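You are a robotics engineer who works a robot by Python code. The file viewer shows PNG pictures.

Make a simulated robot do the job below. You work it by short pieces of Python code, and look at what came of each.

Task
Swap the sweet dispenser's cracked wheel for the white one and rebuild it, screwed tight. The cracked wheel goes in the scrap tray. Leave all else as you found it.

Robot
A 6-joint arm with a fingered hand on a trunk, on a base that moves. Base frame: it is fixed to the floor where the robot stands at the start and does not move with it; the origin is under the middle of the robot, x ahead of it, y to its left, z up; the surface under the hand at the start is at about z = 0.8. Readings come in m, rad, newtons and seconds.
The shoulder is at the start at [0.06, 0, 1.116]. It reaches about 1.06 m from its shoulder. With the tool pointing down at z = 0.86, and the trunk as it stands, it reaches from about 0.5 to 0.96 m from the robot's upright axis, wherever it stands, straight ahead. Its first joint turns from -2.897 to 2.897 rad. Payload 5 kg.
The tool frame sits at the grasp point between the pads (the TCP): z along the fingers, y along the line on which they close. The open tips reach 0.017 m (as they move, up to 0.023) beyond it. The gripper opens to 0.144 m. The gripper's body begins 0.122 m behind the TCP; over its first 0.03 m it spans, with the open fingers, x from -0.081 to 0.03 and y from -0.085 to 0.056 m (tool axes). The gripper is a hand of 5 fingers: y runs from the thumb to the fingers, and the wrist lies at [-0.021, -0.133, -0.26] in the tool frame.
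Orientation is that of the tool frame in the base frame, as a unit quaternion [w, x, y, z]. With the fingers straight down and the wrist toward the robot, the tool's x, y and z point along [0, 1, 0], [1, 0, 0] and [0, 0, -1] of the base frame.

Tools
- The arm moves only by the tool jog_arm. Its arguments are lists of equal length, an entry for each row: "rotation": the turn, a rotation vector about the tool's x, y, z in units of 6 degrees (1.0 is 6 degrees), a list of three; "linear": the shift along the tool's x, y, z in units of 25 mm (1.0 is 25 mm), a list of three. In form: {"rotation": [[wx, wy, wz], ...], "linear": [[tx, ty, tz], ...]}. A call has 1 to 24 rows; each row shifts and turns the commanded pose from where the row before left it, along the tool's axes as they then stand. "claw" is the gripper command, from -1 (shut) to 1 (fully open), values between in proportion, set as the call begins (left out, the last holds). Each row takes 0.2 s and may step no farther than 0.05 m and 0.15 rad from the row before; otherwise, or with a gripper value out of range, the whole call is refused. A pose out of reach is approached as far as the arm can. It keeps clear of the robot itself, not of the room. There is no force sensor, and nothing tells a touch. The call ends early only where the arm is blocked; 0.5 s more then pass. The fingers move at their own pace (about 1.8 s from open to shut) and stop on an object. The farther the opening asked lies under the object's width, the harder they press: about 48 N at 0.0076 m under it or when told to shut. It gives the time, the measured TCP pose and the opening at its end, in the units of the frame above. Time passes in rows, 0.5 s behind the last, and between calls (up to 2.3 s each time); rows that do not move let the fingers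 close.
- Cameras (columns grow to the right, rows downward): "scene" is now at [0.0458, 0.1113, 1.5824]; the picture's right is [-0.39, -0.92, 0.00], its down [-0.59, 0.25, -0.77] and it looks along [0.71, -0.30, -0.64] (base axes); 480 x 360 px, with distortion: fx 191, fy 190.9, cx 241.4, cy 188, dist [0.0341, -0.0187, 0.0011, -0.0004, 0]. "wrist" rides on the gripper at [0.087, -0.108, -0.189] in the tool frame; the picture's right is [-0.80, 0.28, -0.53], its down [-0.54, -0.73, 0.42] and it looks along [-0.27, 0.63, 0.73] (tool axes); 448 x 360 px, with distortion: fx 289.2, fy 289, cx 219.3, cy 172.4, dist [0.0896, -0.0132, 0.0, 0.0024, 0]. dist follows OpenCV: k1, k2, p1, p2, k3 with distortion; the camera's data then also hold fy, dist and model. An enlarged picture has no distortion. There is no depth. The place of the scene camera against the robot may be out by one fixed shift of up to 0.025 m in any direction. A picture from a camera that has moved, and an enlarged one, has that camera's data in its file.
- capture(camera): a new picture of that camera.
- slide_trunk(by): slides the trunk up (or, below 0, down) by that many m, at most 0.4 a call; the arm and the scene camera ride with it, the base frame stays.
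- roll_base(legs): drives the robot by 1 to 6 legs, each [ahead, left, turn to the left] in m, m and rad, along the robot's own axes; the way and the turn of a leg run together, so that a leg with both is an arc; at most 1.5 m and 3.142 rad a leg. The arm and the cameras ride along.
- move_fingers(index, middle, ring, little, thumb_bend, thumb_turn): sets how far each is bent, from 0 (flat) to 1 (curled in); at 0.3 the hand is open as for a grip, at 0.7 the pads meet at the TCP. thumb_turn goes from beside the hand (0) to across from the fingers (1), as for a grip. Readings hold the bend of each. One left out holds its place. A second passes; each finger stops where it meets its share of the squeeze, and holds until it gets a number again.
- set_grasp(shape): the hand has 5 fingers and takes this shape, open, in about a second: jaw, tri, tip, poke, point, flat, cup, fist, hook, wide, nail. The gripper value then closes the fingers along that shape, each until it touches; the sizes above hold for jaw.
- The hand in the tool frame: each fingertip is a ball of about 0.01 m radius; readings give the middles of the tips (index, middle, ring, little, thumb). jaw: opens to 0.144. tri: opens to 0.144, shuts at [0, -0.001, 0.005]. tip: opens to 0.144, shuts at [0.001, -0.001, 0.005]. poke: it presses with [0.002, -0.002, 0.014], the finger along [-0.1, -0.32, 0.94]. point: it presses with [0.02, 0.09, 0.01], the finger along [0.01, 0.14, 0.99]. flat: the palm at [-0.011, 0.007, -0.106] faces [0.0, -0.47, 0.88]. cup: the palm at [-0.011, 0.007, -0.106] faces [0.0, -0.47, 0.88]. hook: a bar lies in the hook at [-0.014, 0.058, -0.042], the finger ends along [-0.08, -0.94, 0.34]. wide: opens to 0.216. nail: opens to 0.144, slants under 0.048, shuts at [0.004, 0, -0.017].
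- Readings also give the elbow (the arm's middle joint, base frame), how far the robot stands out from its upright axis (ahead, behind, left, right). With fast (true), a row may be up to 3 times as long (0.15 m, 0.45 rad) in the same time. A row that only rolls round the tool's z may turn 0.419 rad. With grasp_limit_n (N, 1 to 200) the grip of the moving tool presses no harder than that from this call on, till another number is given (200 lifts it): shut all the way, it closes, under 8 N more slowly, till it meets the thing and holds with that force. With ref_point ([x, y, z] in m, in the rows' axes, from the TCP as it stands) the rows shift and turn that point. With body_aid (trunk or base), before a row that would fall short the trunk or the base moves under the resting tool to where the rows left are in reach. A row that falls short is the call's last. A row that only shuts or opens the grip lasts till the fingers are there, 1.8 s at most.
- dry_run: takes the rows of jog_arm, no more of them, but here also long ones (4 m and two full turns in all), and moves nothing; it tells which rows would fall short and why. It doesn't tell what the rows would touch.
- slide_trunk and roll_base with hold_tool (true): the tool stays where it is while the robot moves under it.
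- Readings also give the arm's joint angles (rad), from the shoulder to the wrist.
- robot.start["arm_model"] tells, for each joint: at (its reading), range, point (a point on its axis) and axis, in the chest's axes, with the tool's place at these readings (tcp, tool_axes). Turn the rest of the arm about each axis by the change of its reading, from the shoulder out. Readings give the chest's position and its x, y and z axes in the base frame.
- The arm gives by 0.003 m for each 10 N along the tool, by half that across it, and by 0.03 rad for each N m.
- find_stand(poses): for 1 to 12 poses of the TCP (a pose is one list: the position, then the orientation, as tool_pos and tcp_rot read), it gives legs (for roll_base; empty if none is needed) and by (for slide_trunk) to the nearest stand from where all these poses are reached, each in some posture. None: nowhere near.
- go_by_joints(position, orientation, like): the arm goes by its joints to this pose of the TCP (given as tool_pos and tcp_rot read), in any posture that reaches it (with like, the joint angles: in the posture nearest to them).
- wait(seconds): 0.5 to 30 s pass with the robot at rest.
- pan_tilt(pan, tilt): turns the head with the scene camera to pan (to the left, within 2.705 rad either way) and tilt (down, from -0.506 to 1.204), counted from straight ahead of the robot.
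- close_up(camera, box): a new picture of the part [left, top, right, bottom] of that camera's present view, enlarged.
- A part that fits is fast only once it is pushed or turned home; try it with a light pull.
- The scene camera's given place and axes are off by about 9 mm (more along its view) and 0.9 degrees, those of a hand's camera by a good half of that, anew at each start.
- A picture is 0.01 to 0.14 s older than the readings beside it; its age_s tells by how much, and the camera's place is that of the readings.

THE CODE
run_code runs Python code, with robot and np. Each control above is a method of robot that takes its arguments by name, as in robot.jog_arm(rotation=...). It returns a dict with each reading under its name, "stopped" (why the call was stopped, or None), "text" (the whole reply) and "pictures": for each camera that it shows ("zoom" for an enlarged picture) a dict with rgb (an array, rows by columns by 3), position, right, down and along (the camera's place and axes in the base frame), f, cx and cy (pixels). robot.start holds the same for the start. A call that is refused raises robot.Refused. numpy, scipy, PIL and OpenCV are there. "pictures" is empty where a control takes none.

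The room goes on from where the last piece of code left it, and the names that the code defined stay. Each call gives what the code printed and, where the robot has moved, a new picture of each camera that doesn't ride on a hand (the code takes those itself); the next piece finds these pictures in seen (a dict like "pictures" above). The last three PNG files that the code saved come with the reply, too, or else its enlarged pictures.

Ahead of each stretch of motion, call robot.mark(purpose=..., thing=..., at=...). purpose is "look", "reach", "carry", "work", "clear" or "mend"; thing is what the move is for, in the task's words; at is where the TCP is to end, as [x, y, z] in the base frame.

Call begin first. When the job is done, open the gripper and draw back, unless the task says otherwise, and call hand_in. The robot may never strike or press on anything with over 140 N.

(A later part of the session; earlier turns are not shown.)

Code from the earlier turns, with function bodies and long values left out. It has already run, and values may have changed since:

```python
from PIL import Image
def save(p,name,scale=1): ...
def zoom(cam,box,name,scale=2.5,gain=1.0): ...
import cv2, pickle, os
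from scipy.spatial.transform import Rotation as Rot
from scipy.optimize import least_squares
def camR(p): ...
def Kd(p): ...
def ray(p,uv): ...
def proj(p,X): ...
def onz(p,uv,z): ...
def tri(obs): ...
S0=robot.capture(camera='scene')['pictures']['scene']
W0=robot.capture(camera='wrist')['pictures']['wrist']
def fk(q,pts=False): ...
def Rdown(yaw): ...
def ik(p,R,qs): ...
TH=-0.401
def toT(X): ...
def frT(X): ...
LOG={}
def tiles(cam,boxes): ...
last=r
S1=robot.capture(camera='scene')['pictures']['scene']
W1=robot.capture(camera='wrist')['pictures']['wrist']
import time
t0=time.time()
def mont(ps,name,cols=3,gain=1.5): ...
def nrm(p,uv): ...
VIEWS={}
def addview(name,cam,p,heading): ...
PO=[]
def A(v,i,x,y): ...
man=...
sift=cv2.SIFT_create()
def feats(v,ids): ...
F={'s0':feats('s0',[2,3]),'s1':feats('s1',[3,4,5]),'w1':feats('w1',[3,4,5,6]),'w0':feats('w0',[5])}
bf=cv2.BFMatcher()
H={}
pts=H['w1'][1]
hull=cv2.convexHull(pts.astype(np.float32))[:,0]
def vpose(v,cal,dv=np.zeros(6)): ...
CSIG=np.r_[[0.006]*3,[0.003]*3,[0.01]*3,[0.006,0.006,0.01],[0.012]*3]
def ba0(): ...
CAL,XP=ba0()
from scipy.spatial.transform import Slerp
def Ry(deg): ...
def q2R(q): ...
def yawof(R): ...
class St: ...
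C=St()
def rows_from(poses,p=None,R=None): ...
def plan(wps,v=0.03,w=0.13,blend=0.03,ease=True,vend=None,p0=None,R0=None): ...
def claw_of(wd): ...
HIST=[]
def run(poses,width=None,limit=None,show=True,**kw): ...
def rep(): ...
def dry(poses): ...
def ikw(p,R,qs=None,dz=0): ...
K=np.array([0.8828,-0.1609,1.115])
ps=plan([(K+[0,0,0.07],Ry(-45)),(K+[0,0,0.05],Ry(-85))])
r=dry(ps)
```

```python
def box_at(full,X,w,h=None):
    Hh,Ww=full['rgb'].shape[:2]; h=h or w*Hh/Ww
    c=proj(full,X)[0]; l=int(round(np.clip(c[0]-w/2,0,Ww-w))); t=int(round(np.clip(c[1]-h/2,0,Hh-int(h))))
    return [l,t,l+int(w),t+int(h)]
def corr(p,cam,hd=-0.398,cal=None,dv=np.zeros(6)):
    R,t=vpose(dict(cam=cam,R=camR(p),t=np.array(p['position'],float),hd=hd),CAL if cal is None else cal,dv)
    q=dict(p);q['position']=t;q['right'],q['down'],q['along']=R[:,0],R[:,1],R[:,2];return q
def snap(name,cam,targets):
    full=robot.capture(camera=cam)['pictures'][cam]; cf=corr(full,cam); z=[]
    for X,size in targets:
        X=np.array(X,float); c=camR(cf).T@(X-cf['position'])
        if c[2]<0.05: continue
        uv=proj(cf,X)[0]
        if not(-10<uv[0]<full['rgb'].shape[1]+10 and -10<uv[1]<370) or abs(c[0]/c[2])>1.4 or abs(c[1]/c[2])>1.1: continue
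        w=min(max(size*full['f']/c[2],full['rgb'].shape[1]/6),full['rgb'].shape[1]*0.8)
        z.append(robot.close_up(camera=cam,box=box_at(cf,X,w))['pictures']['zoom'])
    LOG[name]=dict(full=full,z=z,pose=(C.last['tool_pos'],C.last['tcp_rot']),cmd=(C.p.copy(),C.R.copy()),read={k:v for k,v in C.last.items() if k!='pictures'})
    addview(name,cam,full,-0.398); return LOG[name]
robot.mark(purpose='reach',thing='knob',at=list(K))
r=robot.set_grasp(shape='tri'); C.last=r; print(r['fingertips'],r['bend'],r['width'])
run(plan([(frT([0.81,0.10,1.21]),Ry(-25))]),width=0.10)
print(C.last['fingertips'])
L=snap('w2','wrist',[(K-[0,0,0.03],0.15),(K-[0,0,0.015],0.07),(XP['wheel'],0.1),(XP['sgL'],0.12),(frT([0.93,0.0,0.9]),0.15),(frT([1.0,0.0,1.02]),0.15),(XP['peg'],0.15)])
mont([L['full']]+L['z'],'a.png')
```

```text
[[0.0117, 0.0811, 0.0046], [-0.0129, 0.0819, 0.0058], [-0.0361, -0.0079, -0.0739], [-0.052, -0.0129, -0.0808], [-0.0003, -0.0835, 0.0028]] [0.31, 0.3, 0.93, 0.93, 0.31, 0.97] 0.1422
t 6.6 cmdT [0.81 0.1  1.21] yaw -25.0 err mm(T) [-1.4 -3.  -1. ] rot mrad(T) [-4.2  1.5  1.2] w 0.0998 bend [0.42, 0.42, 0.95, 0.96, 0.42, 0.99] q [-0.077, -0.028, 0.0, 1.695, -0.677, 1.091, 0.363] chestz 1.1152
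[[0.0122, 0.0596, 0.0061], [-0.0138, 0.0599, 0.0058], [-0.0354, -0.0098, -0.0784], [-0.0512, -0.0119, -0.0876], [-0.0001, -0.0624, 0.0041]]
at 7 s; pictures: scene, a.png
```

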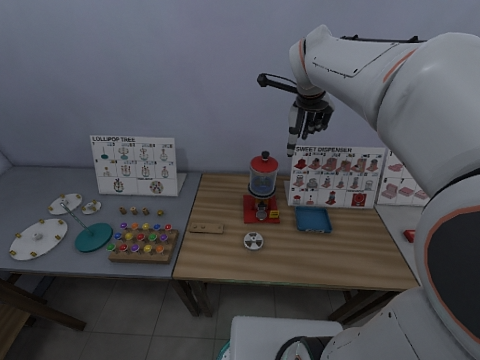

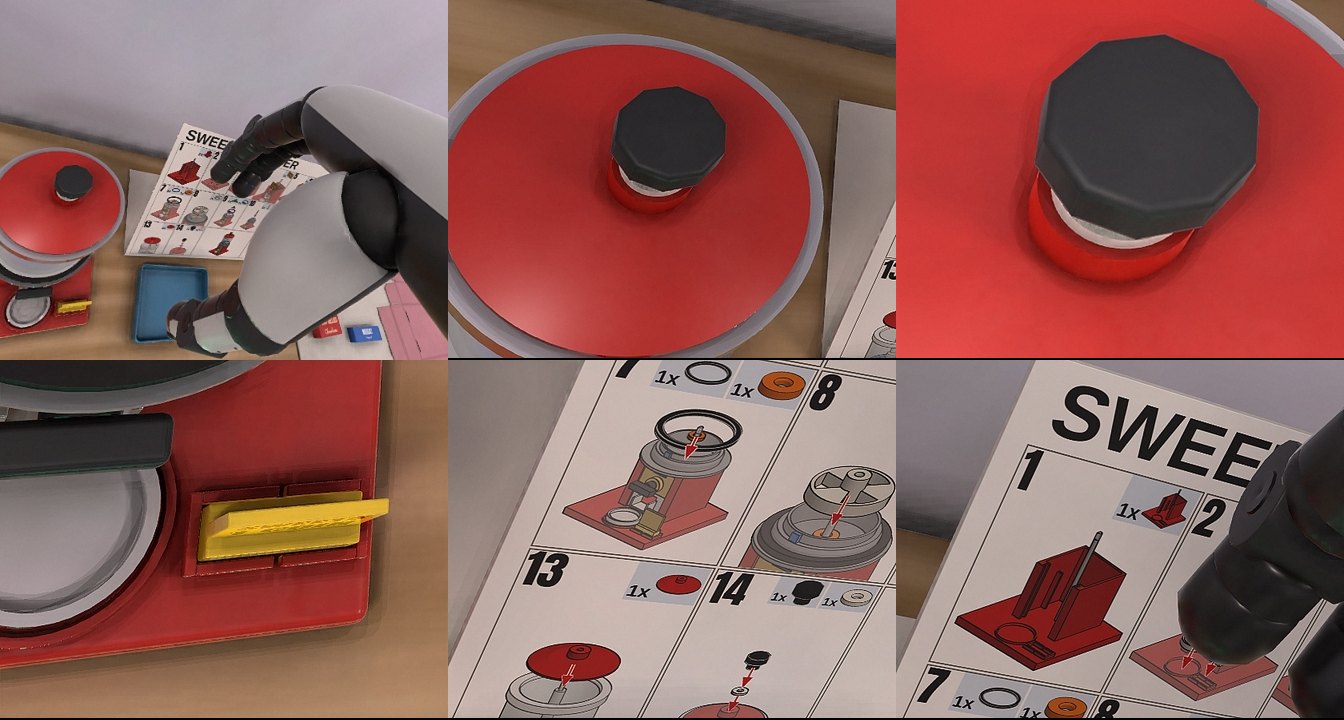

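```python
r=robot.capture(camera='wrist'); print(r.keys(), r['text'])
for k in ('w0','w1','w2'):
    L=LOG[k]; Rm=q2R(L['pose'][1]); print(k,Rm.T@(L['full']['position']-np.array(L['pose'][0])),'\n',Rm.T@camR(L['full']))
print(r['pictures']['wrist']['position'],LOG['w2']['full']['position'])
print(C.R.T@(LOG['w2']['full']['position']-C.p))
print(dry([(C.p,C.R)]))
```

```text
dict_keys(['stopped', 'text', 'taken', 'pictures']) taken
w0 [ 0.0877 -0.1083 -0.1863] 
 [[-0.7954 -0.5455 -0.2642]
 [ 0.287  -0.723   0.6284]
 [-0.5338  0.424   0.7316]]
w1 [ 0.0862 -0.1084 -0.188 ] 
 [[-0.7966 -0.5412 -0.2692]
 [ 0.2844 -0.7286  0.6231]
 [-0.5333  0.4198  0.7344]]
w2 [ 0.089  -0.1074 -0.1867] 
 [[-0.7962 -0.5421 -0.2687]
 [ 0.2824 -0.7256  0.6275]
 [-0.5351  0.4237  0.7308]]
[ 0.7769 -0.0863  1.3953] [ 0.7769 -0.0863  1.3953]
[ 0.0864 -0.1076 -0.1853]
{'stopped': None, 'text': 'every row is in reach\nfingertips at the last pose, as now bent (base frame): [[0.832, -0.262, 1.204], [0.814, -0.279, 1.204], [0.751, -0.242, 1.288], [0.738, -0.251, 1.298], [0.742, -0.18, 1.206]]', 'every row is in reach': '', 'fingertips at the last pose, as now bent (base frame)': [[0.832, -0.262, 1.204], [0.814, -0.279, 1.204], [0.751, -0.242, 1.288], [0.738, -0.251, 1.298], [0.742, -0.18, 1.206]], 'pictures': {}}
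at 7 s; pictures: scene
```

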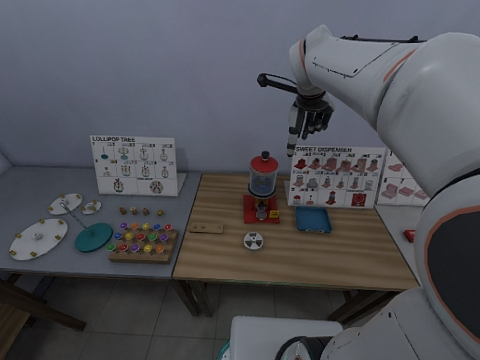

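```python
TG=[(K-[0,0,0.03],0.17),(K-[0,0,0.012],0.07),(XP['wheel'],0.12),(XP['sgL'],0.14),(frT([0.93,0.0,0.9]),0.17),(frT([1.0,0.0,1.02]),0.17),(XP['peg'],0.17)]
run(plan([(frT([0.866,0.182,1.178]),Ry(-58))]),width=0.075)
L3=snap('w3','wrist',TG)
run(plan([(frT([0.8756,0.1965,1.152]),Ry(-85))]))
L4=snap('w4','wrist',TG)
mont([L3['full']]+L3['z'],'a.png');mont([L4['full']]+L4['z'],'b.png')
print(C.last['fingertips'])
```

```text
t 8.3 cmdT [0.866 0.182 1.178] yaw -58.0 err mm(T) [-0.6 -2.6  0.5] rot mrad(T) [-4.5 -0.1  0.6] w 0.0733 bend [0.49, 0.49, 0.95, 0.96, 0.5, 1.0] q [-0.323, 0.335, 0.0, 1.326, -1.131, 1.623, 0.953] chestz 1.1162
t 10.3 cmdT [0.8756 0.1965 1.152 ] yaw -85.0 err mm(T) [-1.7 -2.3  0.7] rot mrad(T) [-3.4  5.3  0.5] w 0.0736 bend [0.49, 0.49, 0.95, 0.96, 0.5, 1.0] q [-0.353, 0.599, 0.0, 1.002, -1.353, 2.119, 1.075] chestz 1.1162
[[0.0134, 0.0468, 0.0058], [-0.0122, 0.0483, 0.005], [-0.0354, -0.0098, -0.0784], [-0.0521, -0.0118, -0.0882], [-0.0001, -0.0488, 0.0045]]
at 10 s; pictures: scene, a.png, b.png
```

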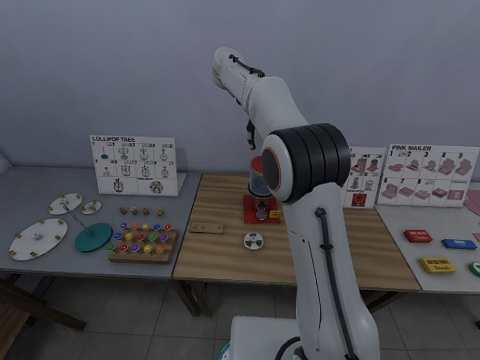

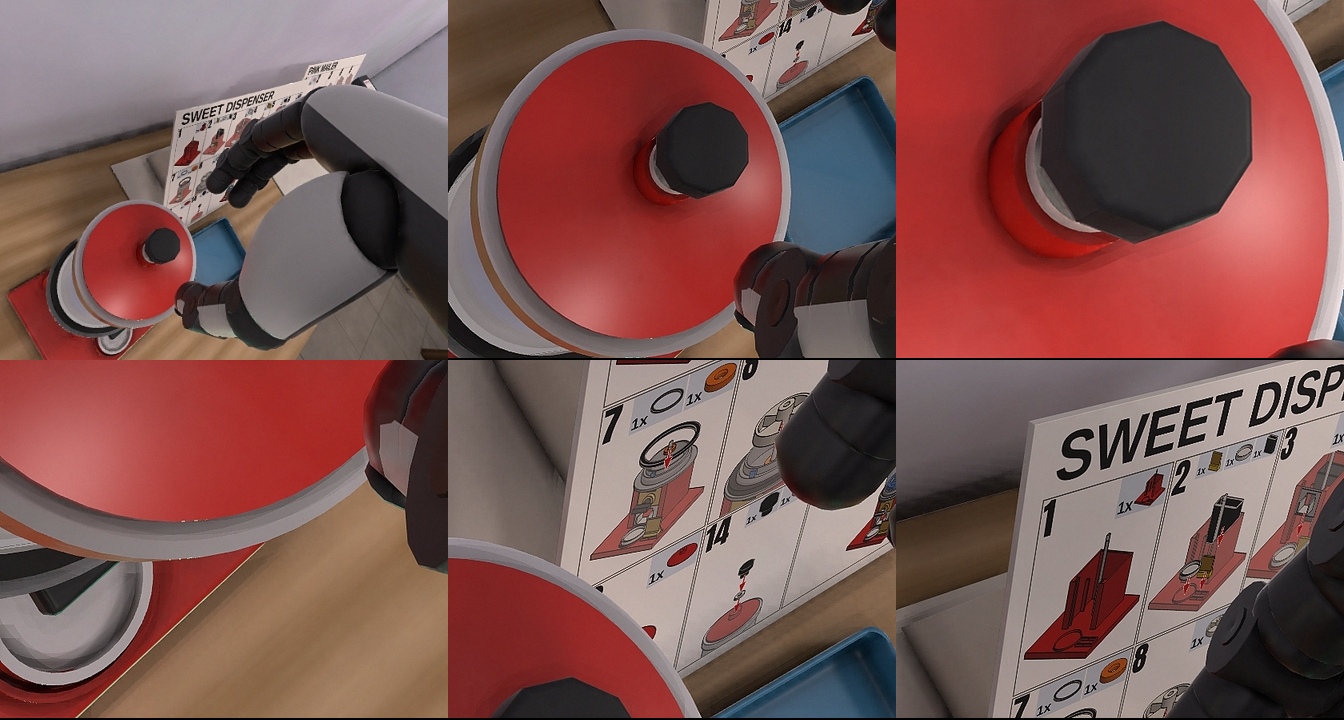

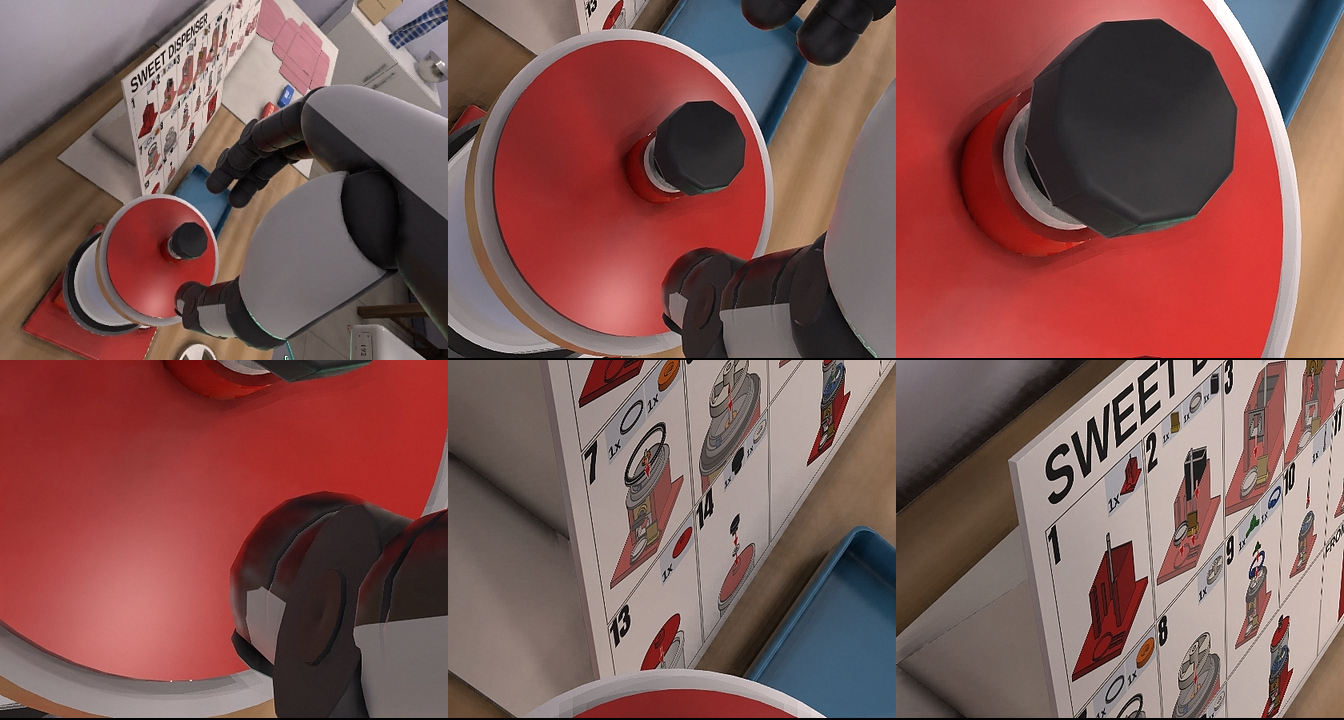

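```python
from scipy.ndimage import map_coordinates, gaussian_filter
DV={}
def vp(name,p):
    """picture p with the corrected pose of view name"""
    R,t=vpose(name,CAL,DV.get(name,np.zeros(6))); q=dict(p);q['position']=t;q['right'],q['down'],q['along']=R[:,0],R[:,1],R[:,2];return q
def pinproj(p,X):
    if 'dist' in p: return proj(p,X)
    c=(np.atleast_2d(X)-p['position'])@camR(p); return c[:,:2]/c[:,2:]*p['f']+[p['cx'],p['cy']]
pp=np.array([XP[k] for k in XP if k.startswith('po')]); pc=pp.mean(0); nn=np.linalg.svd(pp-pc)[2][2]
if nn[2]<0: nn=-nn
pa=np.cross([0,0,1],nn);pa/=np.linalg.norm(pa);pb=np.cross(pa,nn)
print(pc,nn,pa,pb,(pp-pc)@pa,(pp-pc)@pb)
RES=0.0005; ga=np.arange(-0.07,0.30,RES); gb=np.arange(-0.15,0.2,RES)
GA,GB=np.meshgrid(ga,gb); GX=pc+GA[...,None]*pa+GB[...,None]*pb
def rect(name,ids=None):
    out=np.full(GA.shape,np.nan);best=np.zeros(GA.shape)
    for i,p in enumerate(LOG[name]['z']):
        q=vp(name,p);uv=pinproj(q,GX.reshape(-1,3)).reshape(GA.shape+(2,));h,w=p['rgb'].shape[:2]
        ok=(uv[...,0]>1)&(uv[...,0]<w-2)&(uv[...,1]>1)&(uv[...,1]<h-2)&(p['f']>best)
        if ok.sum()==0: continue
        g=p['rgb'].astype(float).mean(2); v=map_coordinates(g,[uv[...,1][ok],uv[...,0][ok]],order=1)
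        v=v/np.percentile(v,85)
        out[ok]=v;best[ok]=p['f']
    return out
RC={v:rect(v) for v in ('s1','s0','w1','w2','w3','w4')}
M=np.vstack([np.hstack([np.nan_to_num(RC[v]) for v in vs]) for vs in (('s1','s0','w1'),('w2','w3','w4'))])
Image.fromarray(np.clip(M*200,0,255).astype(np.uint8)).resize((1480,933)).save('a.png')
```

```text
[ 0.8916 -0.3838  0.9696] [-0.7984  0.3294  0.5041] [-0.3814 -0.9244  0.    ] [-0.466   0.1923 -0.8637] [ 0.1811  0.0491 -0.0246  0.0134  0.049   0.0624 -0.0233 -0.0466 -0.0467 -0.047  -0.0446 -0.044  -0.0417 -0.0366] [ 0.0722  0.1623 -0.1019 -0.1018 -0.1015 -0.0868  0.1814  0.1109  0.1103  0.1001 -0.0763 -0.0811 -0.0886 -0.0992]
at 10 s; pictures: a.png
```

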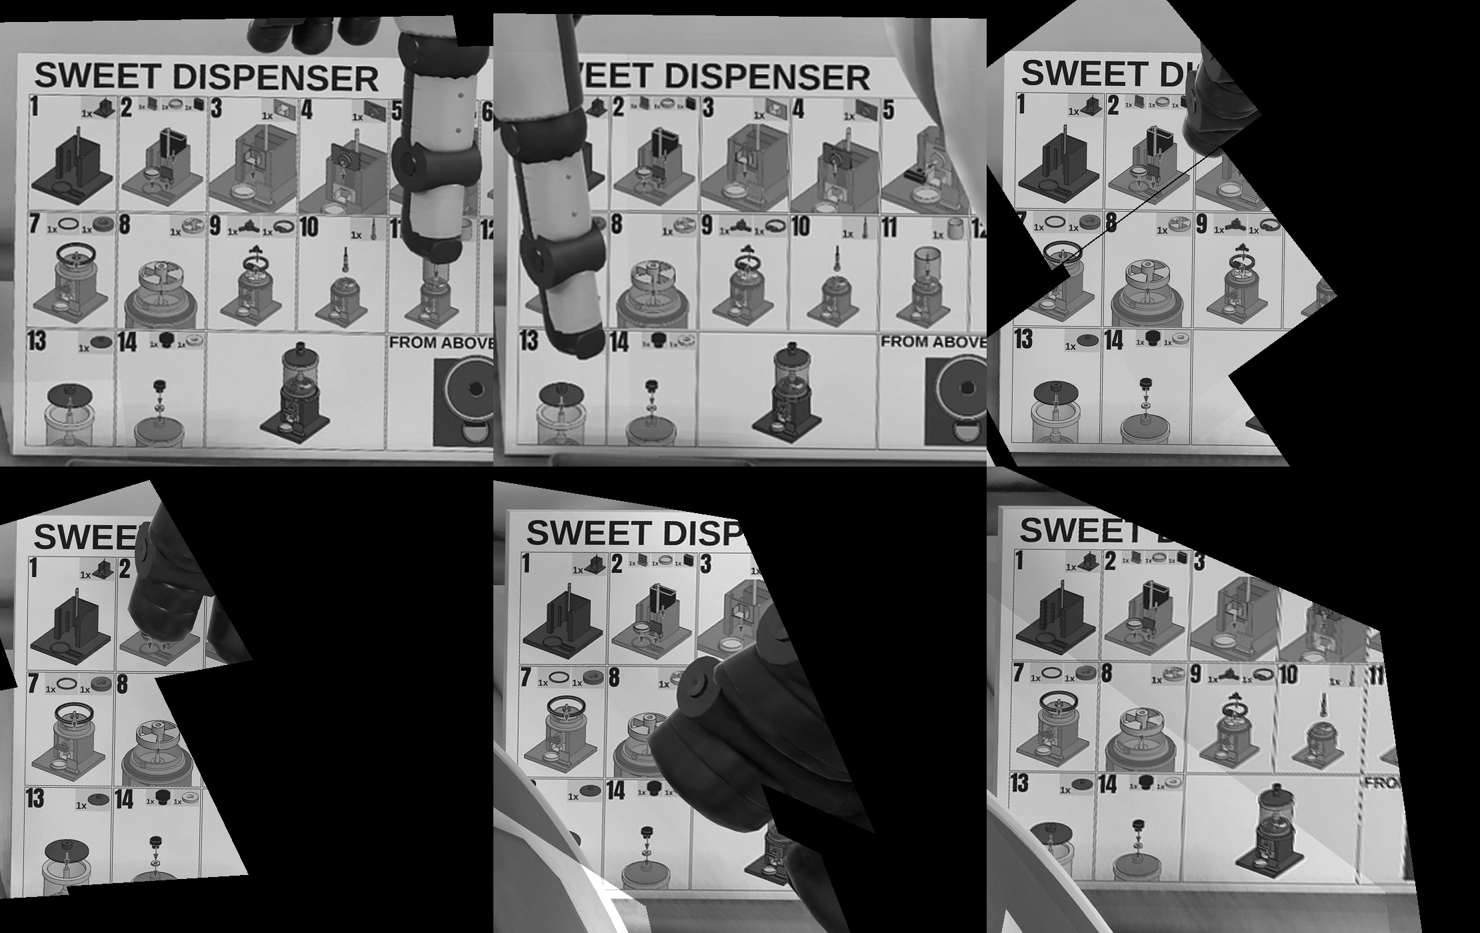

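```python
PO=[o for o in PO if not o[0].startswith('po')]
def tonorm(name,X):
    R,t=vpose(name,CAL,DV.get(name,np.zeros(6)));c=R.T@(X-t);return c[:2]/c[2],c[2]
ref=RC['s1']; cand=[]
for (x,y) in [(55,75),(105,75),(160,75),(235,75),(300,75),(355,75),(40,112),(70,165),(160,165),(240,170),(330,175),(45,225),(72,280),(160,290),(252,285),(340,295),(235,225),(40,345),(70,405),(140,343),(158,400),(295,380),(290,420),(420,345),(470,390),(125,112),(215,112),(130,225)]:
    cand.append((int(x*1.5),int(y*1.5)))
PP={}
def match_poster(v,RCv,hw=28,sr=22,thr=0.88):
    n=0
    for j,(x,y) in enumerate(cand):
        t=ref[y-hw:y+hw+1,x-hw:x+hw+1]; s=RCv[y-hw-sr:y+hw+sr+1,max(x-hw-sr,0):x+hw+sr+1]
        if t.shape!=(2*hw+1,)*2 or np.isnan(t).any(): continue
        s0=gaussian_filter(np.nan_to_num(s),1.3).astype(np.float32); t0=gaussian_filter(t,0.8).astype(np.float32)
        m=cv2.matchTemplate(s0,t0,cv2.TM_CCOEFF_NORMED); _,mx,_,(i,k)=cv2.minMaxLoc(m)
        if mx<thr or i in(0,m.shape[1]-1) or k in(0,m.shape[0]-1): continue
        if np.isnan(s[k:k+2*hw+1,i:i+2*hw+1]).any(): continue
        dx=(m[k,i-1]-m[k,i+1])/(2*(m[k,i-1]-2*mx+m[k,i+1]));dy=(m[k-1,i]-m[k+1,i])/(2*(m[k-1,i]-2*mx+m[k+1,i]))
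        xx=max(x-hw-sr,0)+i+dx+hw;yy=y-sr+k+dy
        X=pc+(ga[0]+xx*RES)*pa+(gb[0]+yy*RES)*pb; xn,d=tonorm(v,X); PO.append((f'po{j}',v,xn[0],xn[1],0.00025/d)); n+=1
    return n
for v in RC: print(v,match_poster(v,RC[v]))
# knob top centre in the near views (mean of opposite corners)
for v,uv in dict(w2=(1152-896,118),w3=(1159-896,122),w4=(1143-896,113.5)).items():
    p=LOG[v]['z'][1];xn=nrm(p,uv)[0];PO.append(('knob',v,xn[0],xn[1],3/p['f']))
CO=[] # circle edge observations: (circle, view, array of normalized pts, sigma)
CIR={} # name: dict(axis,z,r)
AXS={}
def ba(verbose=True,fixed=(),vs=None,sig_w=(0.003,0.001),cprior={}):
    global CAL
    cnt={}
    for o in PO: cnt[o[0]]=cnt.get(o[0],0)+1
    po=[o for o in PO if cnt[o[0]]>1]; names=sorted({o[0] for o in po}); vs=[v for v in VIEWS if any(o[1]==v for o in po) or any(o[1]==v for o in CO)]
    cn=sorted({o[0] for o in CO}); an=sorted({CIR[c]['axis'] for c in cn})
    X0=[]
    for n in names:
        Aa=np.zeros((3,3));b=np.zeros(3)
        for o in po:
            if o[0]==n:
                R,t=vpose(o[1],CAL,DV.get(o[1],np.zeros(6)));d=R@np.array([o[2],o[3],1]);d/=np.linalg.norm(d);M=np.eye(3)-np.outer(d,d);Aa+=M;b+=M@t
        X0.append(np.linalg.solve(Aa,b))
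    pi=np.array([names.index(o[0]) for o in po]);vi=np.array([vs.index(o[1]) for o in po]);ob=np.array([o[2:4] for o in po]);sg=np.array([o[4] for o in po])
    i1=15+6*len(vs);i2=i1+3*len(names);i3=i2+2*len(an)
    vsig=np.array([np.r_[[sig_w[0]]*3,[sig_w[1]]*3] if VIEWS[v]['cam']=='wrist' else np.r_[[0.002]*3,[0.001]*3] for v in vs])
    rob=lambda r: np.sign(r)*np.sqrt(2*2.0**2*(np.sqrt(1+(r/2.0)**2)-1))
    def f(x,parts=False):
        cal=x[:15];dv=x[15:i1].reshape(-1,6);X=x[i1:i2].reshape(-1,3);ax=x[i2:i3].reshape(-1,2);cc=x[i3:].reshape(-1,2)
        P=[vpose(v,cal,dv[i]) for i,v in enumerate(vs)];Rs=np.array([a for a,b in P]);ts=np.array([b for a,b in P])
        c=np.einsum('nji,nj->ni',Rs[vi],X[pi]-ts[vi]);r1=rob(((c[:,:2]/c[:,2:]-ob)/sg[:,None]).ravel())
        r2=[]
        for n,v,xn,s in CO:
            R,t=P[vs.index(v)];z,r_=cc[cn.index(n)];a=ax[an.index(CIR[n]['axis'])]
            r2.append(rob(cres(R,t,xn,a,z,r_)/s))
        r3=[(X[names.index('bFL'),2]-X[names.index(k),2])/0.0003 for k in('bFR','bBR','bBL')]
        for n in cn:
            r3.append((cc[cn.index(n),0]-CIR[n]['z'])/0.05); r3.append((cc[cn.index(n),1]-CIR[n]['r'])/0.05)
        if parts: return r1,r2
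        return np.concatenate([r1]+r2+[r3,cal/CSIG,(dv/vsig).ravel()])
    x0=np.r_[CAL,np.ravel([DV.get(v,np.zeros(6)) for v in vs]),np.ravel(X0),np.ravel([AXS[a] for a in an]),np.ravel([[CIR[c]['z'],CIR[c]['r']] for c in cn])]
    s=least_squares(f,x0,x_scale=0.001,max_nfev=25)
    sd=np.sqrt(np.diag(np.linalg.inv(s.jac.T@s.jac))); x=s.x; CAL=x[:15].copy()
    for i,v in enumerate(vs): DV[v]=x[15+6*i:21+6*i].copy()
    for i,n in enumerate(names): XP[n]=x[i1+3*i:i1+3*i+3].copy()
    for i,a in enumerate(an): AXS[a]=x[i2+2*i:i2+2*i+2].copy()
    for i,c in enumerate(cn): CIR[c]['z'],CIR[c]['r']=x[i3+2*i:i3+2*i+2]
    if verbose:
        print('cost',round(2*s.cost),len(s.fun)-len(s.x));print(CAL);print(sd[:15])
        for v in vs: print(v,np.round(DV[v]*1e3,1))
        for i,n in enumerate(names):
            if not n.startswith('po'): print(n,toT(XP[n]),sd[i1+3*i:i1+3*i+3])
        for i,a in enumerate(an): print('axis',a,toT(np.r_[AXS[a],0])[:2],sd[i2+2*i:i2+2*i+2])
        for i,c in enumerate(cn): print('circle',c,'z %.4f r %.4f'%(CIR[c]['z'],CIR[c]['r']),sd[i3+2*i:i3+2*i+2])
        r1,r2=f(x,True); print('rms pts',np.sqrt(np.mean(r1**2)),[(o[0],o[1],round(float(np.sqrt(np.mean(r**2))),1)) for o,r in zip(CO,r2)])
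def cres(R,t,xn,a,z,r_):
    """signed image distance (normalized units) from edge points to a level circle"""
    d=np.c_[xn,np.ones(len(xn))]@R.T; s=(z-t[2])/d[:,2]; Q=t[:2]+s[:,None]*d[:,:2]-a; rr=np.linalg.norm(Q,axis=1); n=Q/rr[:,None]
    g=np.c_[n,-(n*d[:,:2]).sum(1)/d[:,2]]*s[:,None]; g=(g@R)[:,:2]
    return (rr-r_)/np.linalg.norm(g,axis=1)
for k in [k for k in XP if k.startswith('po')]: del XP[k]
ba()
```

```text
s1 28
s0 22
w1 14
w2 12
w3 11
w4 3
cost 56 144
[-0.0077  0.008  -0.0067  0.0014 -0.0001  0.0003  0.0182  0.008   0.0035  0.0036  0.0005  0.003  -0.0011  0.0034 -0.0084]
[0.003  0.0031 0.0035 0.0021 0.0019 0.0025 0.0036 0.0039 0.0036 0.004  0.0051 0.0064 0.0053 0.0049 0.0069]
s0 [ 0.1  0.2 -0.2 -0.3  0.1  0.6]
s1 [ 0.6  0.2  0.3  0.2 -0.2 -0.6]
w0 [-0.  -0.2  1.2 -0.2 -0.2  0.3]
w1 [ 1.3  0.8 -1.7  0.4 -0.2 -1.2]
w2 [-1.1  0.7 -1.6 -0.   0.3  0.6]
w3 [-1.9  0.2  0.9  0.2 -0.   0.2]
w4 [-0.2  0.4 -0.5 -0.4  0.1  0.3]
bBL [0.7466 0.5157 0.8063] [0.0033 0.0035 0.0054]
bBR [0.7443 0.3638 0.8064] [0.0027 0.0026 0.0054]
bFL [0.6959 0.515  0.8064] [0.0032 0.0036 0.0054]
bFR [0.6948 0.364  0.8064] [0.0026 0.0027 0.0054]
knob [0.8772 0.1914 1.1176] [0.0014 0.0014 0.0034]
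peg [0.7209 0.3823 0.8157] [0.0033 0.0028 0.006 ]
sgL [0.7892 0.1476 0.8627] [0.0018 0.0016 0.0047]
sgR [0.7941 0.1086 0.8592] [0.0018 0.0016 0.0047]
stub1 [0.7221 0.4962 0.8116] [0.0036 0.0034 0.0058]
stub2 [0.7223 0.4582 0.8109] [0.0034 0.0032 0.0058]
wheel [0.6616 0.2247 0.8279] [0.0024 0.0021 0.0059]
rms pts 0.39541905191960824 []
at 10 s; pictures: none, as the robot has not moved
```

```python
from PIL import ImageDraw
# nominal mount of the wrist camera, averaged over the readings
def mount():
    Rs=[];ts=[]
    for k,L in LOG.items():
        if k[0]=='w':
            Rm=q2R(L['pose'][1]);Rs.append(Rm.T@camR(L['full']));ts.append(Rm.T@(L['full']['position']-np.array(L['pose'][0])))
    return Rot.from_matrix(Rs).mean().as_matrix(),np.mean(ts,0),np.std(ts,0)
MR,MT,sdm=mount();print(MR,MT,sdm)
MT=np.array([0.087,-0.108,-0.189])
def tool_cam(p):
    """picture p with its pose in the TOOL frame"""
    R=MR@Rot.from_rotvec(CAL[0:3]).as_matrix();t=MT+MR@CAL[3:6];q=dict(p);q['position']=t;q['right'],q['down'],q['along']=R[:,0],R[:,1],R[:,2];return q
def circ(a,z,r,n=90):
    t=np.linspace(0,2*np.pi,n);return np.c_[a[0]+r*np.cos(t),a[1]+r*np.sin(t),np.full(n,z)]
def ball(q,c,r):
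    d=c-q['position'];d/=np.linalg.norm(d);a=np.cross(d,[0.1,0.2,1]);a/=np.linalg.norm(a);b=np.cross(d,a);t=np.linspace(0,2*np.pi,50)[:,None];return c+r*(a*np.cos(t)+b*np.sin(t))
def draw(q,curves,name=None,scale=2.5,gain=1.5,dots=True,gamma=1.0):
    a=np.clip(((q['rgb']/255.)**gamma)*gain*255,0,255).astype(np.uint8);I=Image.fromarray(a);I=I.resize((int(I.width*scale),int(I.height*scale)),Image.BICUBIC);D=ImageDraw.Draw(I)
    cols=['yellow','cyan','lime','magenta','orange','white','red']
    for i,c in enumerate(curves):
        uv=(pinproj(q,c)+0.5)*scale-0.5
        for x,y in uv: D.ellipse([x-1,y-1,x+1,y+1],fill=cols[i%7])
    if name: I.save(name)
    return I
ft=np.array(C.last['fingertips'])
p=robot.close_up(camera='wrist',box=[195,140,285,212])['pictures']['zoom'];q=tool_cam(p);draw(q,[ball(q,f,0.01) for f in ft[[0,1]]],'a.png',gain=1.6,gamma=0.7)
p=robot.close_up(camera='wrist',box=[160,265,250,337])['pictures']['zoom'];q=tool_cam(p);draw(q,[ball(q,ft[4],0.01)],'b.png',gain=1.6,gamma=0.7)
a=XP['knob'][:2]
draw(vp('s1',LOG['s1']['z'][0]),[circ(a,1.1176,0.016),circ(a,1.072,0.0555),circ(a,1.069,0.061),circ(a,0.94,0.068)],'c.png')
```

```text
[[-0.796  -0.5431 -0.2675]
 [ 0.2844 -0.7256  0.6266]
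 [-0.5344  0.4227  0.732 ]] [ 0.0877 -0.1079 -0.1866] [0.0009 0.0007 0.0008]
at 10 s; pictures: a.png, b.png, c.png
```

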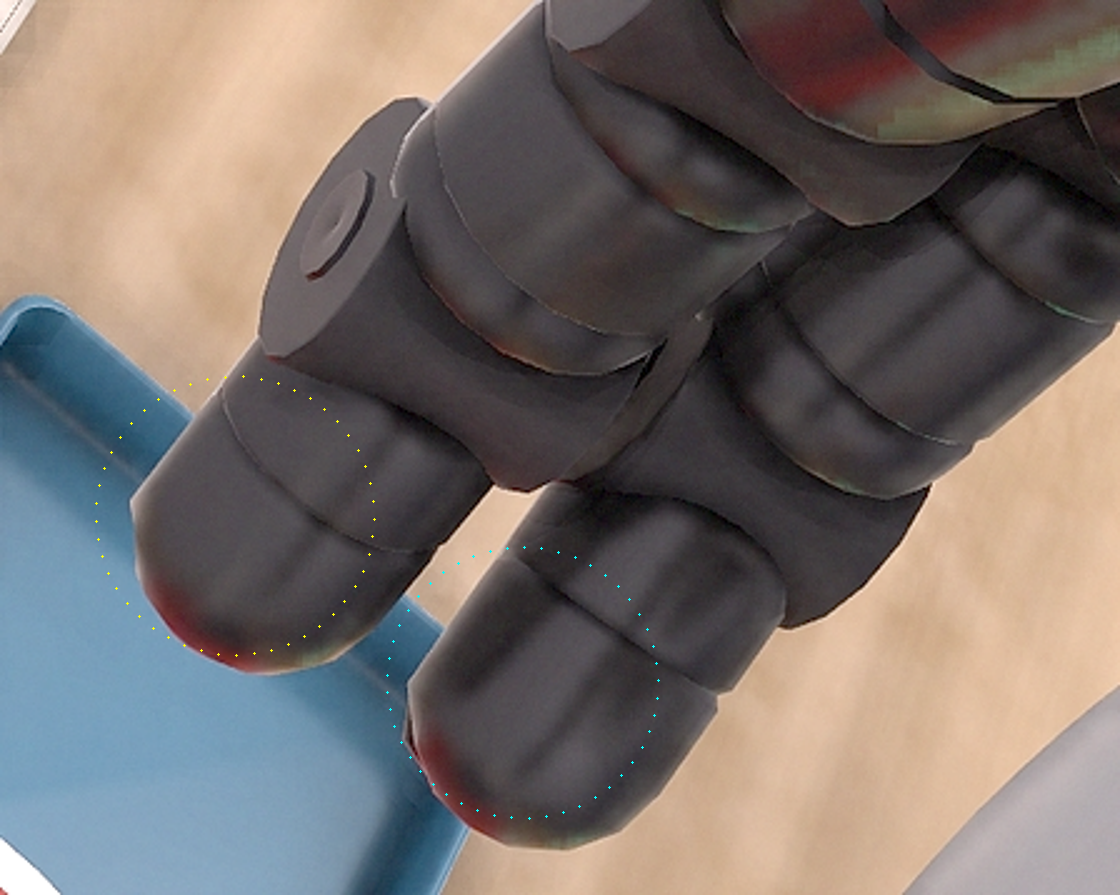

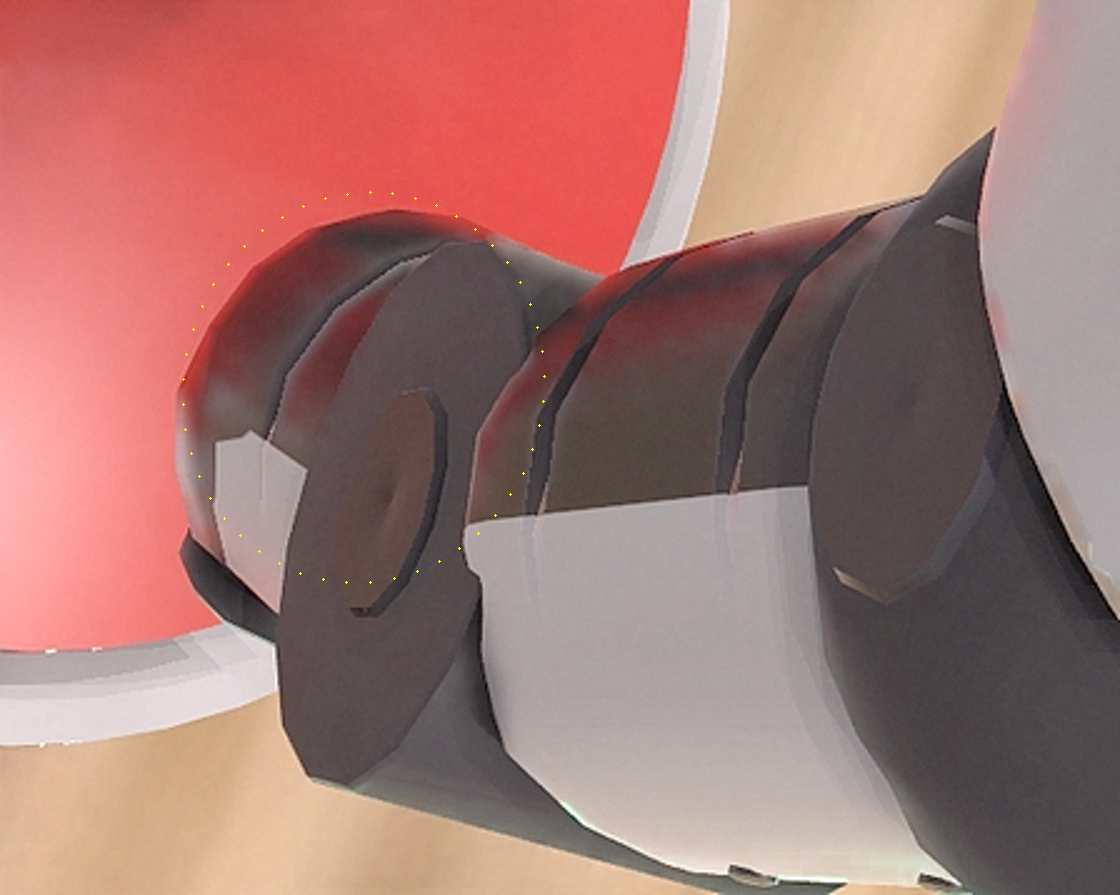

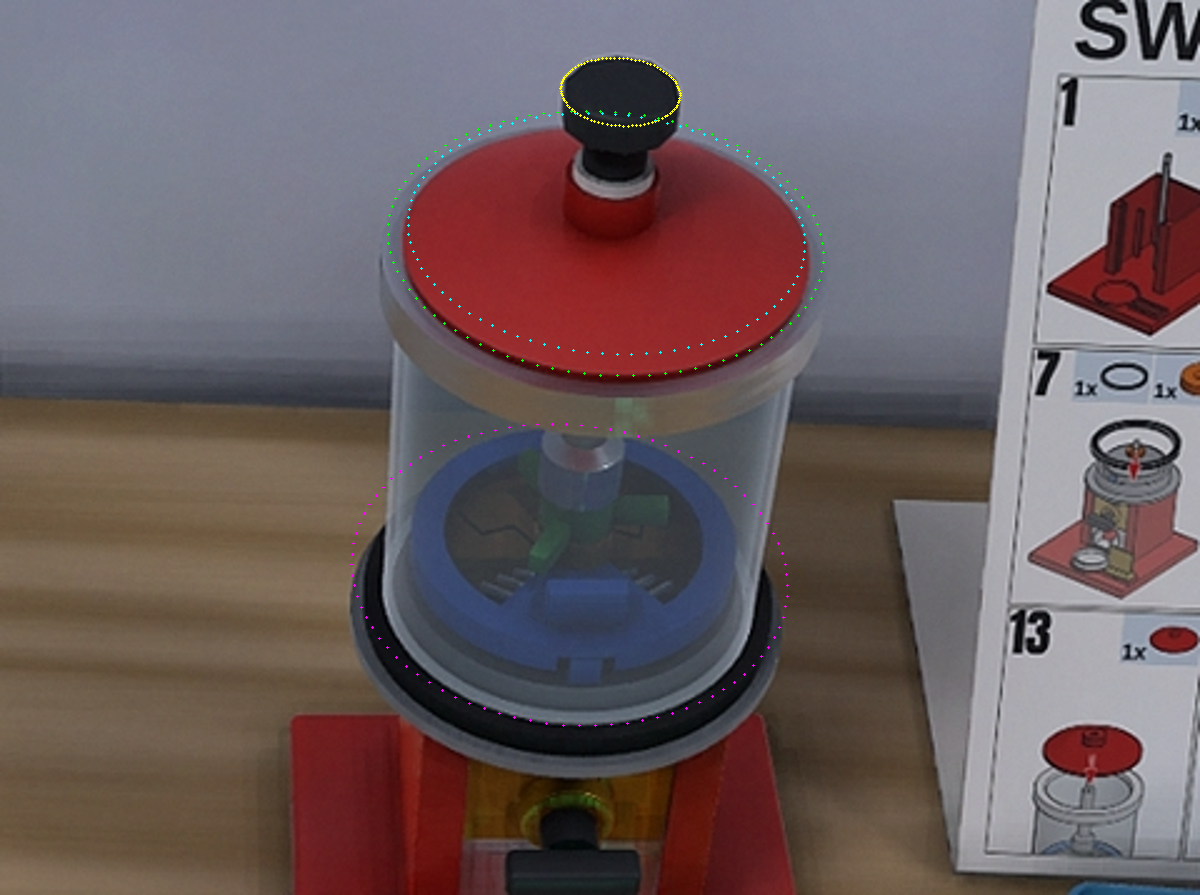

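```python
MR,MT,_=mount()
def edges(q,a,z,r,arc=(-180,180),sr=0.003,chan=None,pol=0,n=72,minstr=4,sig=1.0):
    """edge points near a level circle; arc in degrees from the direction toward the camera"""
    az=np.arctan2(*(q['position'][:2]-a)[::-1]); arcs=arc if isinstance(arc[0],(tuple,list)) else [arc]
    t=np.concatenate([az+np.radians(np.arange(a0,a1,360/n)) for a0,a1 in arcs])
    X=lambda t,rr: np.c_[a[0]+rr*np.cos(t),a[1]+rr*np.sin(t),np.full(len(t),z)]
    uv=pinproj(q,X(t,r));tg=pinproj(q,X(t+1e-3,r))-uv;tg/=np.linalg.norm(tg,axis=1)[:,None];nv=np.c_[tg[:,1],-tg[:,0]]
    nv*=np.sign(((pinproj(q,X(t,r*1.01))-uv)*nv).sum(1))[:,None]
    d=np.linalg.norm(np.r_[a,z]-q['position']);S=max(sr*q['f']/d,2.0);s=np.arange(-S-1,S+1.01,0.25)
    im=q['rgb'].astype(float);h,w=im.shape[:2]
    ims=[im[...,k] for k in range(3)] if chan is None else [im@np.array(chan,float)]
    ims=[gaussian_filter(i,sig) for i in ims];out=[]
    for u,nn_,tt in zip(uv,nv,tg):
        P=u+s[:,None]*nn_
        if P.min()<2 or P[:,0].max()>w-3 or P[:,1].max()>h-3: continue
        g=np.array([np.gradient(np.mean([map_coordinates(i,[(P+k*tt)[:,1],(P+k*tt)[:,0]],order=3,prefilter=False) for k in(-1,0,1)],0),s) for i in ims])
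        m=np.linalg.norm(g,axis=0) if (chan is None or pol==0) else pol*g[0]
        k=4+int(np.argmax(m[4:-4]))
        if m[k]<minstr or m[k]<m[k-1] or m[k]<m[k+1]: continue
        den=m[k-1]-2*m[k]+m[k+1]; out.append(u+nn_*(s[k]+(0.25*(m[k-1]-m[k+1])/(2*den) if den<0 else 0)))
    return np.array(out).reshape(-1,2)
def fitc(obs,a,z,r,free='azr',it=3,sr=0.003,show=False,**kw):
    """obs: list of posed pictures (or (picture, arc)). Fits a level circle."""
    x=np.r_[a,z,r].astype(float);m=np.array(['a' in free,'a' in free,'z' in free,'r' in free])
    for k in range(it):
        E=[]
        for o in obs:
            q,arc=o if isinstance(o,tuple) else (o,kw.get('arc',(-180,180)))
            e=edges(q,x[:2],x[2],x[3],**{**kw,'arc':arc,'sr':sr*(0.5**k)})
            if len(e)>3: E.append((q,e,nrm(q,e)))
        def f(y):
            xx=x.copy();xx[m]=y
            return np.concatenate([cres(camR(q),q['position'],xn,xx[:2],xx[2],xx[3])*q['f'] for q,e,xn in E])
        s=least_squares(f,x[m],loss='cauchy',f_scale=0.6,x_scale=0.001);x[m]=s.x
    if show: print('fit uv',toT(np.r_[x[:2],0])[:2],'z %.4f r %.4f'%(x[2],x[3]),'n',[len(e) for q,e,xn in E],'med px %.2f'%np.median(np.abs(s.fun)))
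    return x,E
RED=(1,-0.5,-0.5)
a=XP['knob'][:2]
for v,i in (('s0',0),('s1',0),('w0',0),('w1',0),('w2',0),('w3',0),('w4',0)):
    q=vp(v,LOG[v]['z'][i]); print(v,end=' ')
    x,E=fitc([q],a,1.064,0.0575,free='zr',sr=0.006,it=2,chan=RED,pol=-1,show=True)
    print('   ',end='');x,E=fitc([q],x[:2],x[2],x[3],free='ar',sr=0.002,it=2,chan=RED,pol=-1,show=True)
```

```text
s0 fit uv [0.8772 0.1914] z 1.0658 r 0.0571 n [58] med px 0.22
   fit uv [0.8773 0.191 ] z 1.0658 r 0.0572 n [58] med px 0.11
s1 fit uv [0.8772 0.1914] z 1.0659 r 0.0572 n [67] med px 0.25
   fit uv [0.8772 0.1912] z 1.0659 r 0.0572 n [67] med px 0.10
w0 fit uv [0.8772 0.1914] z 1.0664 r 0.0558 n [50] med px 1.11
   fit uv [0.8774 0.1899] z 1.0664 r 0.0571 n [48] med px 0.16
w1 fit uv [0.8772 0.1914] z 1.0641 r 0.0582 n [24] med px 0.25
   fit uv [0.8778 0.191 ] z 1.0641 r 0.0575 n [26] med px 0.05
w2 fit uv [0.8772 0.1914] z 1.0642 r 0.0579 n [53] med px 0.69
   fit uv [0.8772 0.1908] z 1.0642 r 0.0575 n [58] med px 0.09
w3 fit uv [0.8772 0.1914] z 1.0664 r 0.0570 n [67] med px 0.15
   fit uv [0.8771 0.1914] z 1.0664 r 0.0570 n [67] med px 0.10
w4 fit uv [0.8772 0.1914] z 1.0661 r 0.0570 n [64] med px 0.66
   fit uv [0.8768 0.1917] z 1.0661 r 0.0571 n [64] med px 0.06
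at 10 s; pictures: none, as the robot has not moved
```

```python
FO=[]
def addtip(pic,uv,X): FO.append((nrm(pic,uv)[0],np.array(X)))
pA=robot.close_up(camera='wrist',box=[195,140,285,212])['pictures']['zoom'];pB=robot.close_up(camera='wrist',box=[160,265,250,337])['pictures']['zoom']
addtip(pA,np.array([272,535])/2.5,ft[0]);addtip(pA,np.array([548,713])/2.5,ft[1]);addtip(pB,np.array([365,405])/2.5,ft[4])
def tipres(cal):
    R=MR@Rot.from_rotvec(cal[0:3]).as_matrix();t=MT+MR@cal[3:6];r=[]
    for xn,X in FO:
        c=R.T@(X-t);r+=list((c[:2]-xn*c[2])/0.0012)
    return np.array(r)
print(tipres(CAL)*1.2)
import inspect
AXS['D']=XP['knob'][:2].copy()
CIR['lidtop']=dict(axis='D',z=1.067,r=0.0571);CIR['lidbot']=dict(axis='D',z=1.065,r=0.0571)
def addcirc(cn,v,i,arc,s=1.0,sr=0.002,n=36,**kw):
    q=vp(v,LOG[v]['z'][i]);c=CIR[cn]
    x,E=fitc([q],AXS[c['axis']],c['z'],c['r'],free='a',it=2,sr=sr,arc=arc,n=n,**kw)
    q,e,xn=E[0];res=cres(camR(q),q['position'],xn,x[:2],x[2],x[3])*q['f'];ok=np.abs(res)<1.5
    CO.append((cn,v,xn[ok],s/q['f']))
CO.clear()
for v in ('s0','s1','w0','w1','w2','w3','w4'):
    for cn,arc in(('lidtop',(100,260)),('lidbot',(-80,80))):
        try: addcirc(cn,v,0,arc,chan=RED,pol=-1,sr=0.003)
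        except Exception as e: print(v,cn,e)
# fingertip terms ride along with the prior of the calibration
class _CS:
    def __init__(s,a): s.a=a
    __array_ufunc__=None
    def __rtruediv__(s,cal): return np.r_[cal/s.a,tipres(cal)]
CSIG=_CS(np.r_[[0.006]*3,[0.003]*3,[0.01]*3,[0.006,0.006,0.01],[0.012]*3])
ba(); print(tipres(CAL)*1.2)
```

```text
[-0.9022 -1.9004 -0.0367 -2.6985  1.5596 -1.0423]
w1 lidbot need at least one array to concatenate
cost 81 321
[-0.0087  0.008  -0.0083  0.0016 -0.002   0.0003  0.0185  0.006   0.0022  0.0034  0.0003  0.0037 -0.0002  0.0008 -0.0078]
[0.0027 0.0024 0.0027 0.0008 0.001  0.0019 0.0028 0.0031 0.0028 0.0037 0.0049 0.0059 0.0046 0.0042 0.0065]
s0 [ 0.2  0.3  0.  -0.2  0.1  0.4]
s1 [ 0.6 -0.1  0.1  0.2 -0.2 -0.4]
w0 [ 0.4  0.5  0.7 -0.3 -0.2 -0.2]
w1 [ 1.3  0.6 -0.5  0.5 -0.3 -0.9]
w2 [-2.1  0.8 -1.   0.3  0.1  0.5]
w3 [-2.1  0.2  0.1 -0.1  0.4  0.5]
w4 [-0.8  0.8 -0.6 -0.3  0.1  0. ]
bBL [0.7452 0.5137 0.8101] [0.0026 0.0023 0.0033]
bBR [0.7431 0.3628 0.8101] [0.0022 0.0018 0.0033]
bFL [0.6947 0.5129 0.8101] [0.0024 0.0024 0.0033]
bFR [0.6939 0.3629 0.8101] [0.002  0.0018 0.0033]
knob [0.8779 0.1916 1.1194] [0.0009 0.001  0.0015]
peg [0.7196 0.381  0.8198] [0.0028 0.0019 0.0042]
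sgL [0.79   0.148  0.8641] [0.0013 0.0012 0.0026]
sgR [0.7949 0.1091 0.8607] [0.0013 0.0012 0.0026]
stub1 [0.721  0.4945 0.815 ] [0.003  0.0024 0.004 ]
stub2 [0.7211 0.4566 0.8145] [0.0029 0.0022 0.004 ]
wheel [0.6607 0.2242 0.8325] [0.002  0.0015 0.0039]
axis D [0.8776 0.1909] [0.0009 0.001 ]
circle lidbot z 1.0674 r 0.0571 [0.0015 0.0003]
circle lidtop z 1.0673 r 0.0570 [0.0016 0.0003]
rms pts 0.45941358850831987 [('lidtop', 's0', 0.3), ('lidbot', 's0', 0.3), ('lidtop', 's1', 0.2), ('lidbot', 's1', 0.4), ('lidtop', 'w0', 0.1), ('lidbot', 'w0', 0.2), ('lidtop', 'w1', 0.3), ('lidtop', 'w2', 0.1), ('lidbot', 'w2', 0.2), ('lidtop', 'w3', 0.0), ('lidbot', 'w3', 0.2), ('lidtop', 'w4', 0.1), ('lidbot', 'w4', 0.2)]
[-1.1344 -0.2198 -0.2934 -0.9942  1.2168  0.6174]
at 10 s; pictures: 085_zoom.png, 086_zoom.png
```

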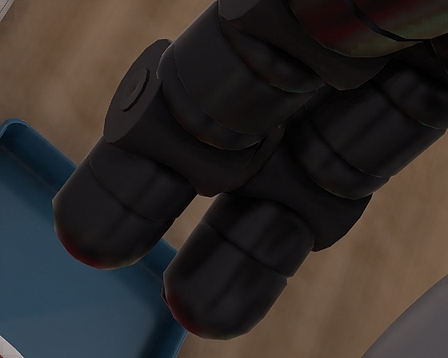

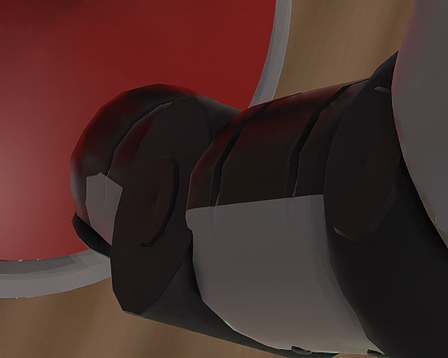

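```python
def rsil(q,uv,a):
    o,d=ray(q,uv);dh=d[:2]/np.linalg.norm(d[:2]);w=a-o[:2];s=(w@dh)/np.linalg.norm(d[:2]);return float(dh[0]*w[1]-dh[1]*w[0]),float(o[2]+s*d[2])
def zcyl(q,uv,a,r,far=False):
    o,d=ray(q,uv);w=o[:2]-a;A_=d[:2]@d[:2];B=w@d[:2];Cc=w@w-r*r;D=max(B*B-A_*Cc,0);s=(-B+(1 if far else -1)*np.sqrt(D))/A_;return float(o[2]+s*d[2])
q=vp('s1',LOG['s1']['z'][0]);a=AXS['D']
prof={'knob':((562,100),(680,100),[(619,125),(618,152)]),'stem':((582,160),(648,163),[(614,181)]),'washer':((574,168),(655,172),[(613,188),(613,197)]),
'boss':((566,190),(658,195),[(612,202),(610,239)]),'ring':((380,265),(825,280),[(597,398),(594,437)]),'globe':((387,480),(778,470),[(565,725)]),
'gasket':((364,590),(772,620),[(562,745),(562,756)]),'flange':((350,600),(782,625),[(560,773),(560,778)]),'blue':((412,540),(737,560),[(540,657),(540,672)]),
'socket':((540,465),(624,468),[(581,472),(579,511)]),'aghub':((545,520),(611,525),[(585,543)]),'rod':((562,440),(607,441),[])}
for n,(l,r_,ns) in prof.items():
    rl,zl=rsil(q,np.array(l)/2.5,a);rr,zr=rsil(q,np.array(r_)/2.5,a);r0=(abs(rl)+abs(rr))/2
    print(n,'r %.4f off %.4f'%(r0,(rl+rr)/2),['%.4f'%zcyl(q,np.array(u)/2.5,a,r0) for u in ns])
# white wheel
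qs=[vp('s0',LOG['s0']['z'][1]),vp('s1',LOG['s1']['z'][1]),vp('w0',LOG['w0']['z'][3])]
x,E=fitc(qs,XP['wheel'][:2],0.8325,0.011,sr=0.002,show=True,arc=(-100,100));WH=x[:2].copy()
x2,E=fitc(qs,WH,x[2],0.004,sr=0.0015,show=True,free='r')
x3,E=fitc(qs,WH,0.816,0.04,sr=0.003,show=True,free='zr',arc=(90,270))
x4,E=fitc(qs,WH,0.802,x3[3],sr=0.003,show=True,free='z',arc=(-70,70))
draw(qs[2],[circ(y[:2],y[2],y[3]) for y in (x,x2,x3,x4)],'a.png')
print([ (np.round(toT(np.array(h[2]['tool_pos'])-h[0])*1e3,1)) for h in HIST])
```

```text
knob r 0.0157 off 0.0003 ['1.1189', '1.1102']
stem r 0.0090 off 0.0005 ['1.0959']
washer r 0.0111 off 0.0006 ['1.0950', '1.0920']
boss r 0.0127 off 0.0006 ['1.0915', '1.0790']
ring r 0.0625 off -0.0004 ['1.0636', '1.0498']
globe r 0.0582 off 0.0001 ['0.9313']
gasket r 0.0641 off 0.0003 ['0.9287', '0.9239']
flange r 0.0679 off -0.0002 ['0.9204', '0.9182']
blue r 0.0501 off 0.0006 ['0.9507', '0.9444']
socket r 0.0126 off 0.0005 ['0.9926', '0.9769']
aghub r 0.0101 off 0.0012 ['0.9611']
rod r 0.0067 off 0.0005 []
fit uv [0.6604 0.2243] z 0.8336 r 0.0121 n [40, 40, 39] med px 0.20
fit uv [0.6604 0.2243] z 0.8336 r 0.0047 n [72, 72, 72] med px 0.21
fit uv [0.6604 0.2243] z 0.8174 r 0.0412 n [36, 36, 36] med px 0.15
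fit uv [0.6604 0.2243] z 0.8018 r 0.0412 n [25, 21, 18] med px 0.41
[array([-1.4, -3. , -1. ]), array([-0.6, -2.6,  0.5]), array([-1.7, -2.3,  0.7])]
at 10 s; pictures: a.png
```

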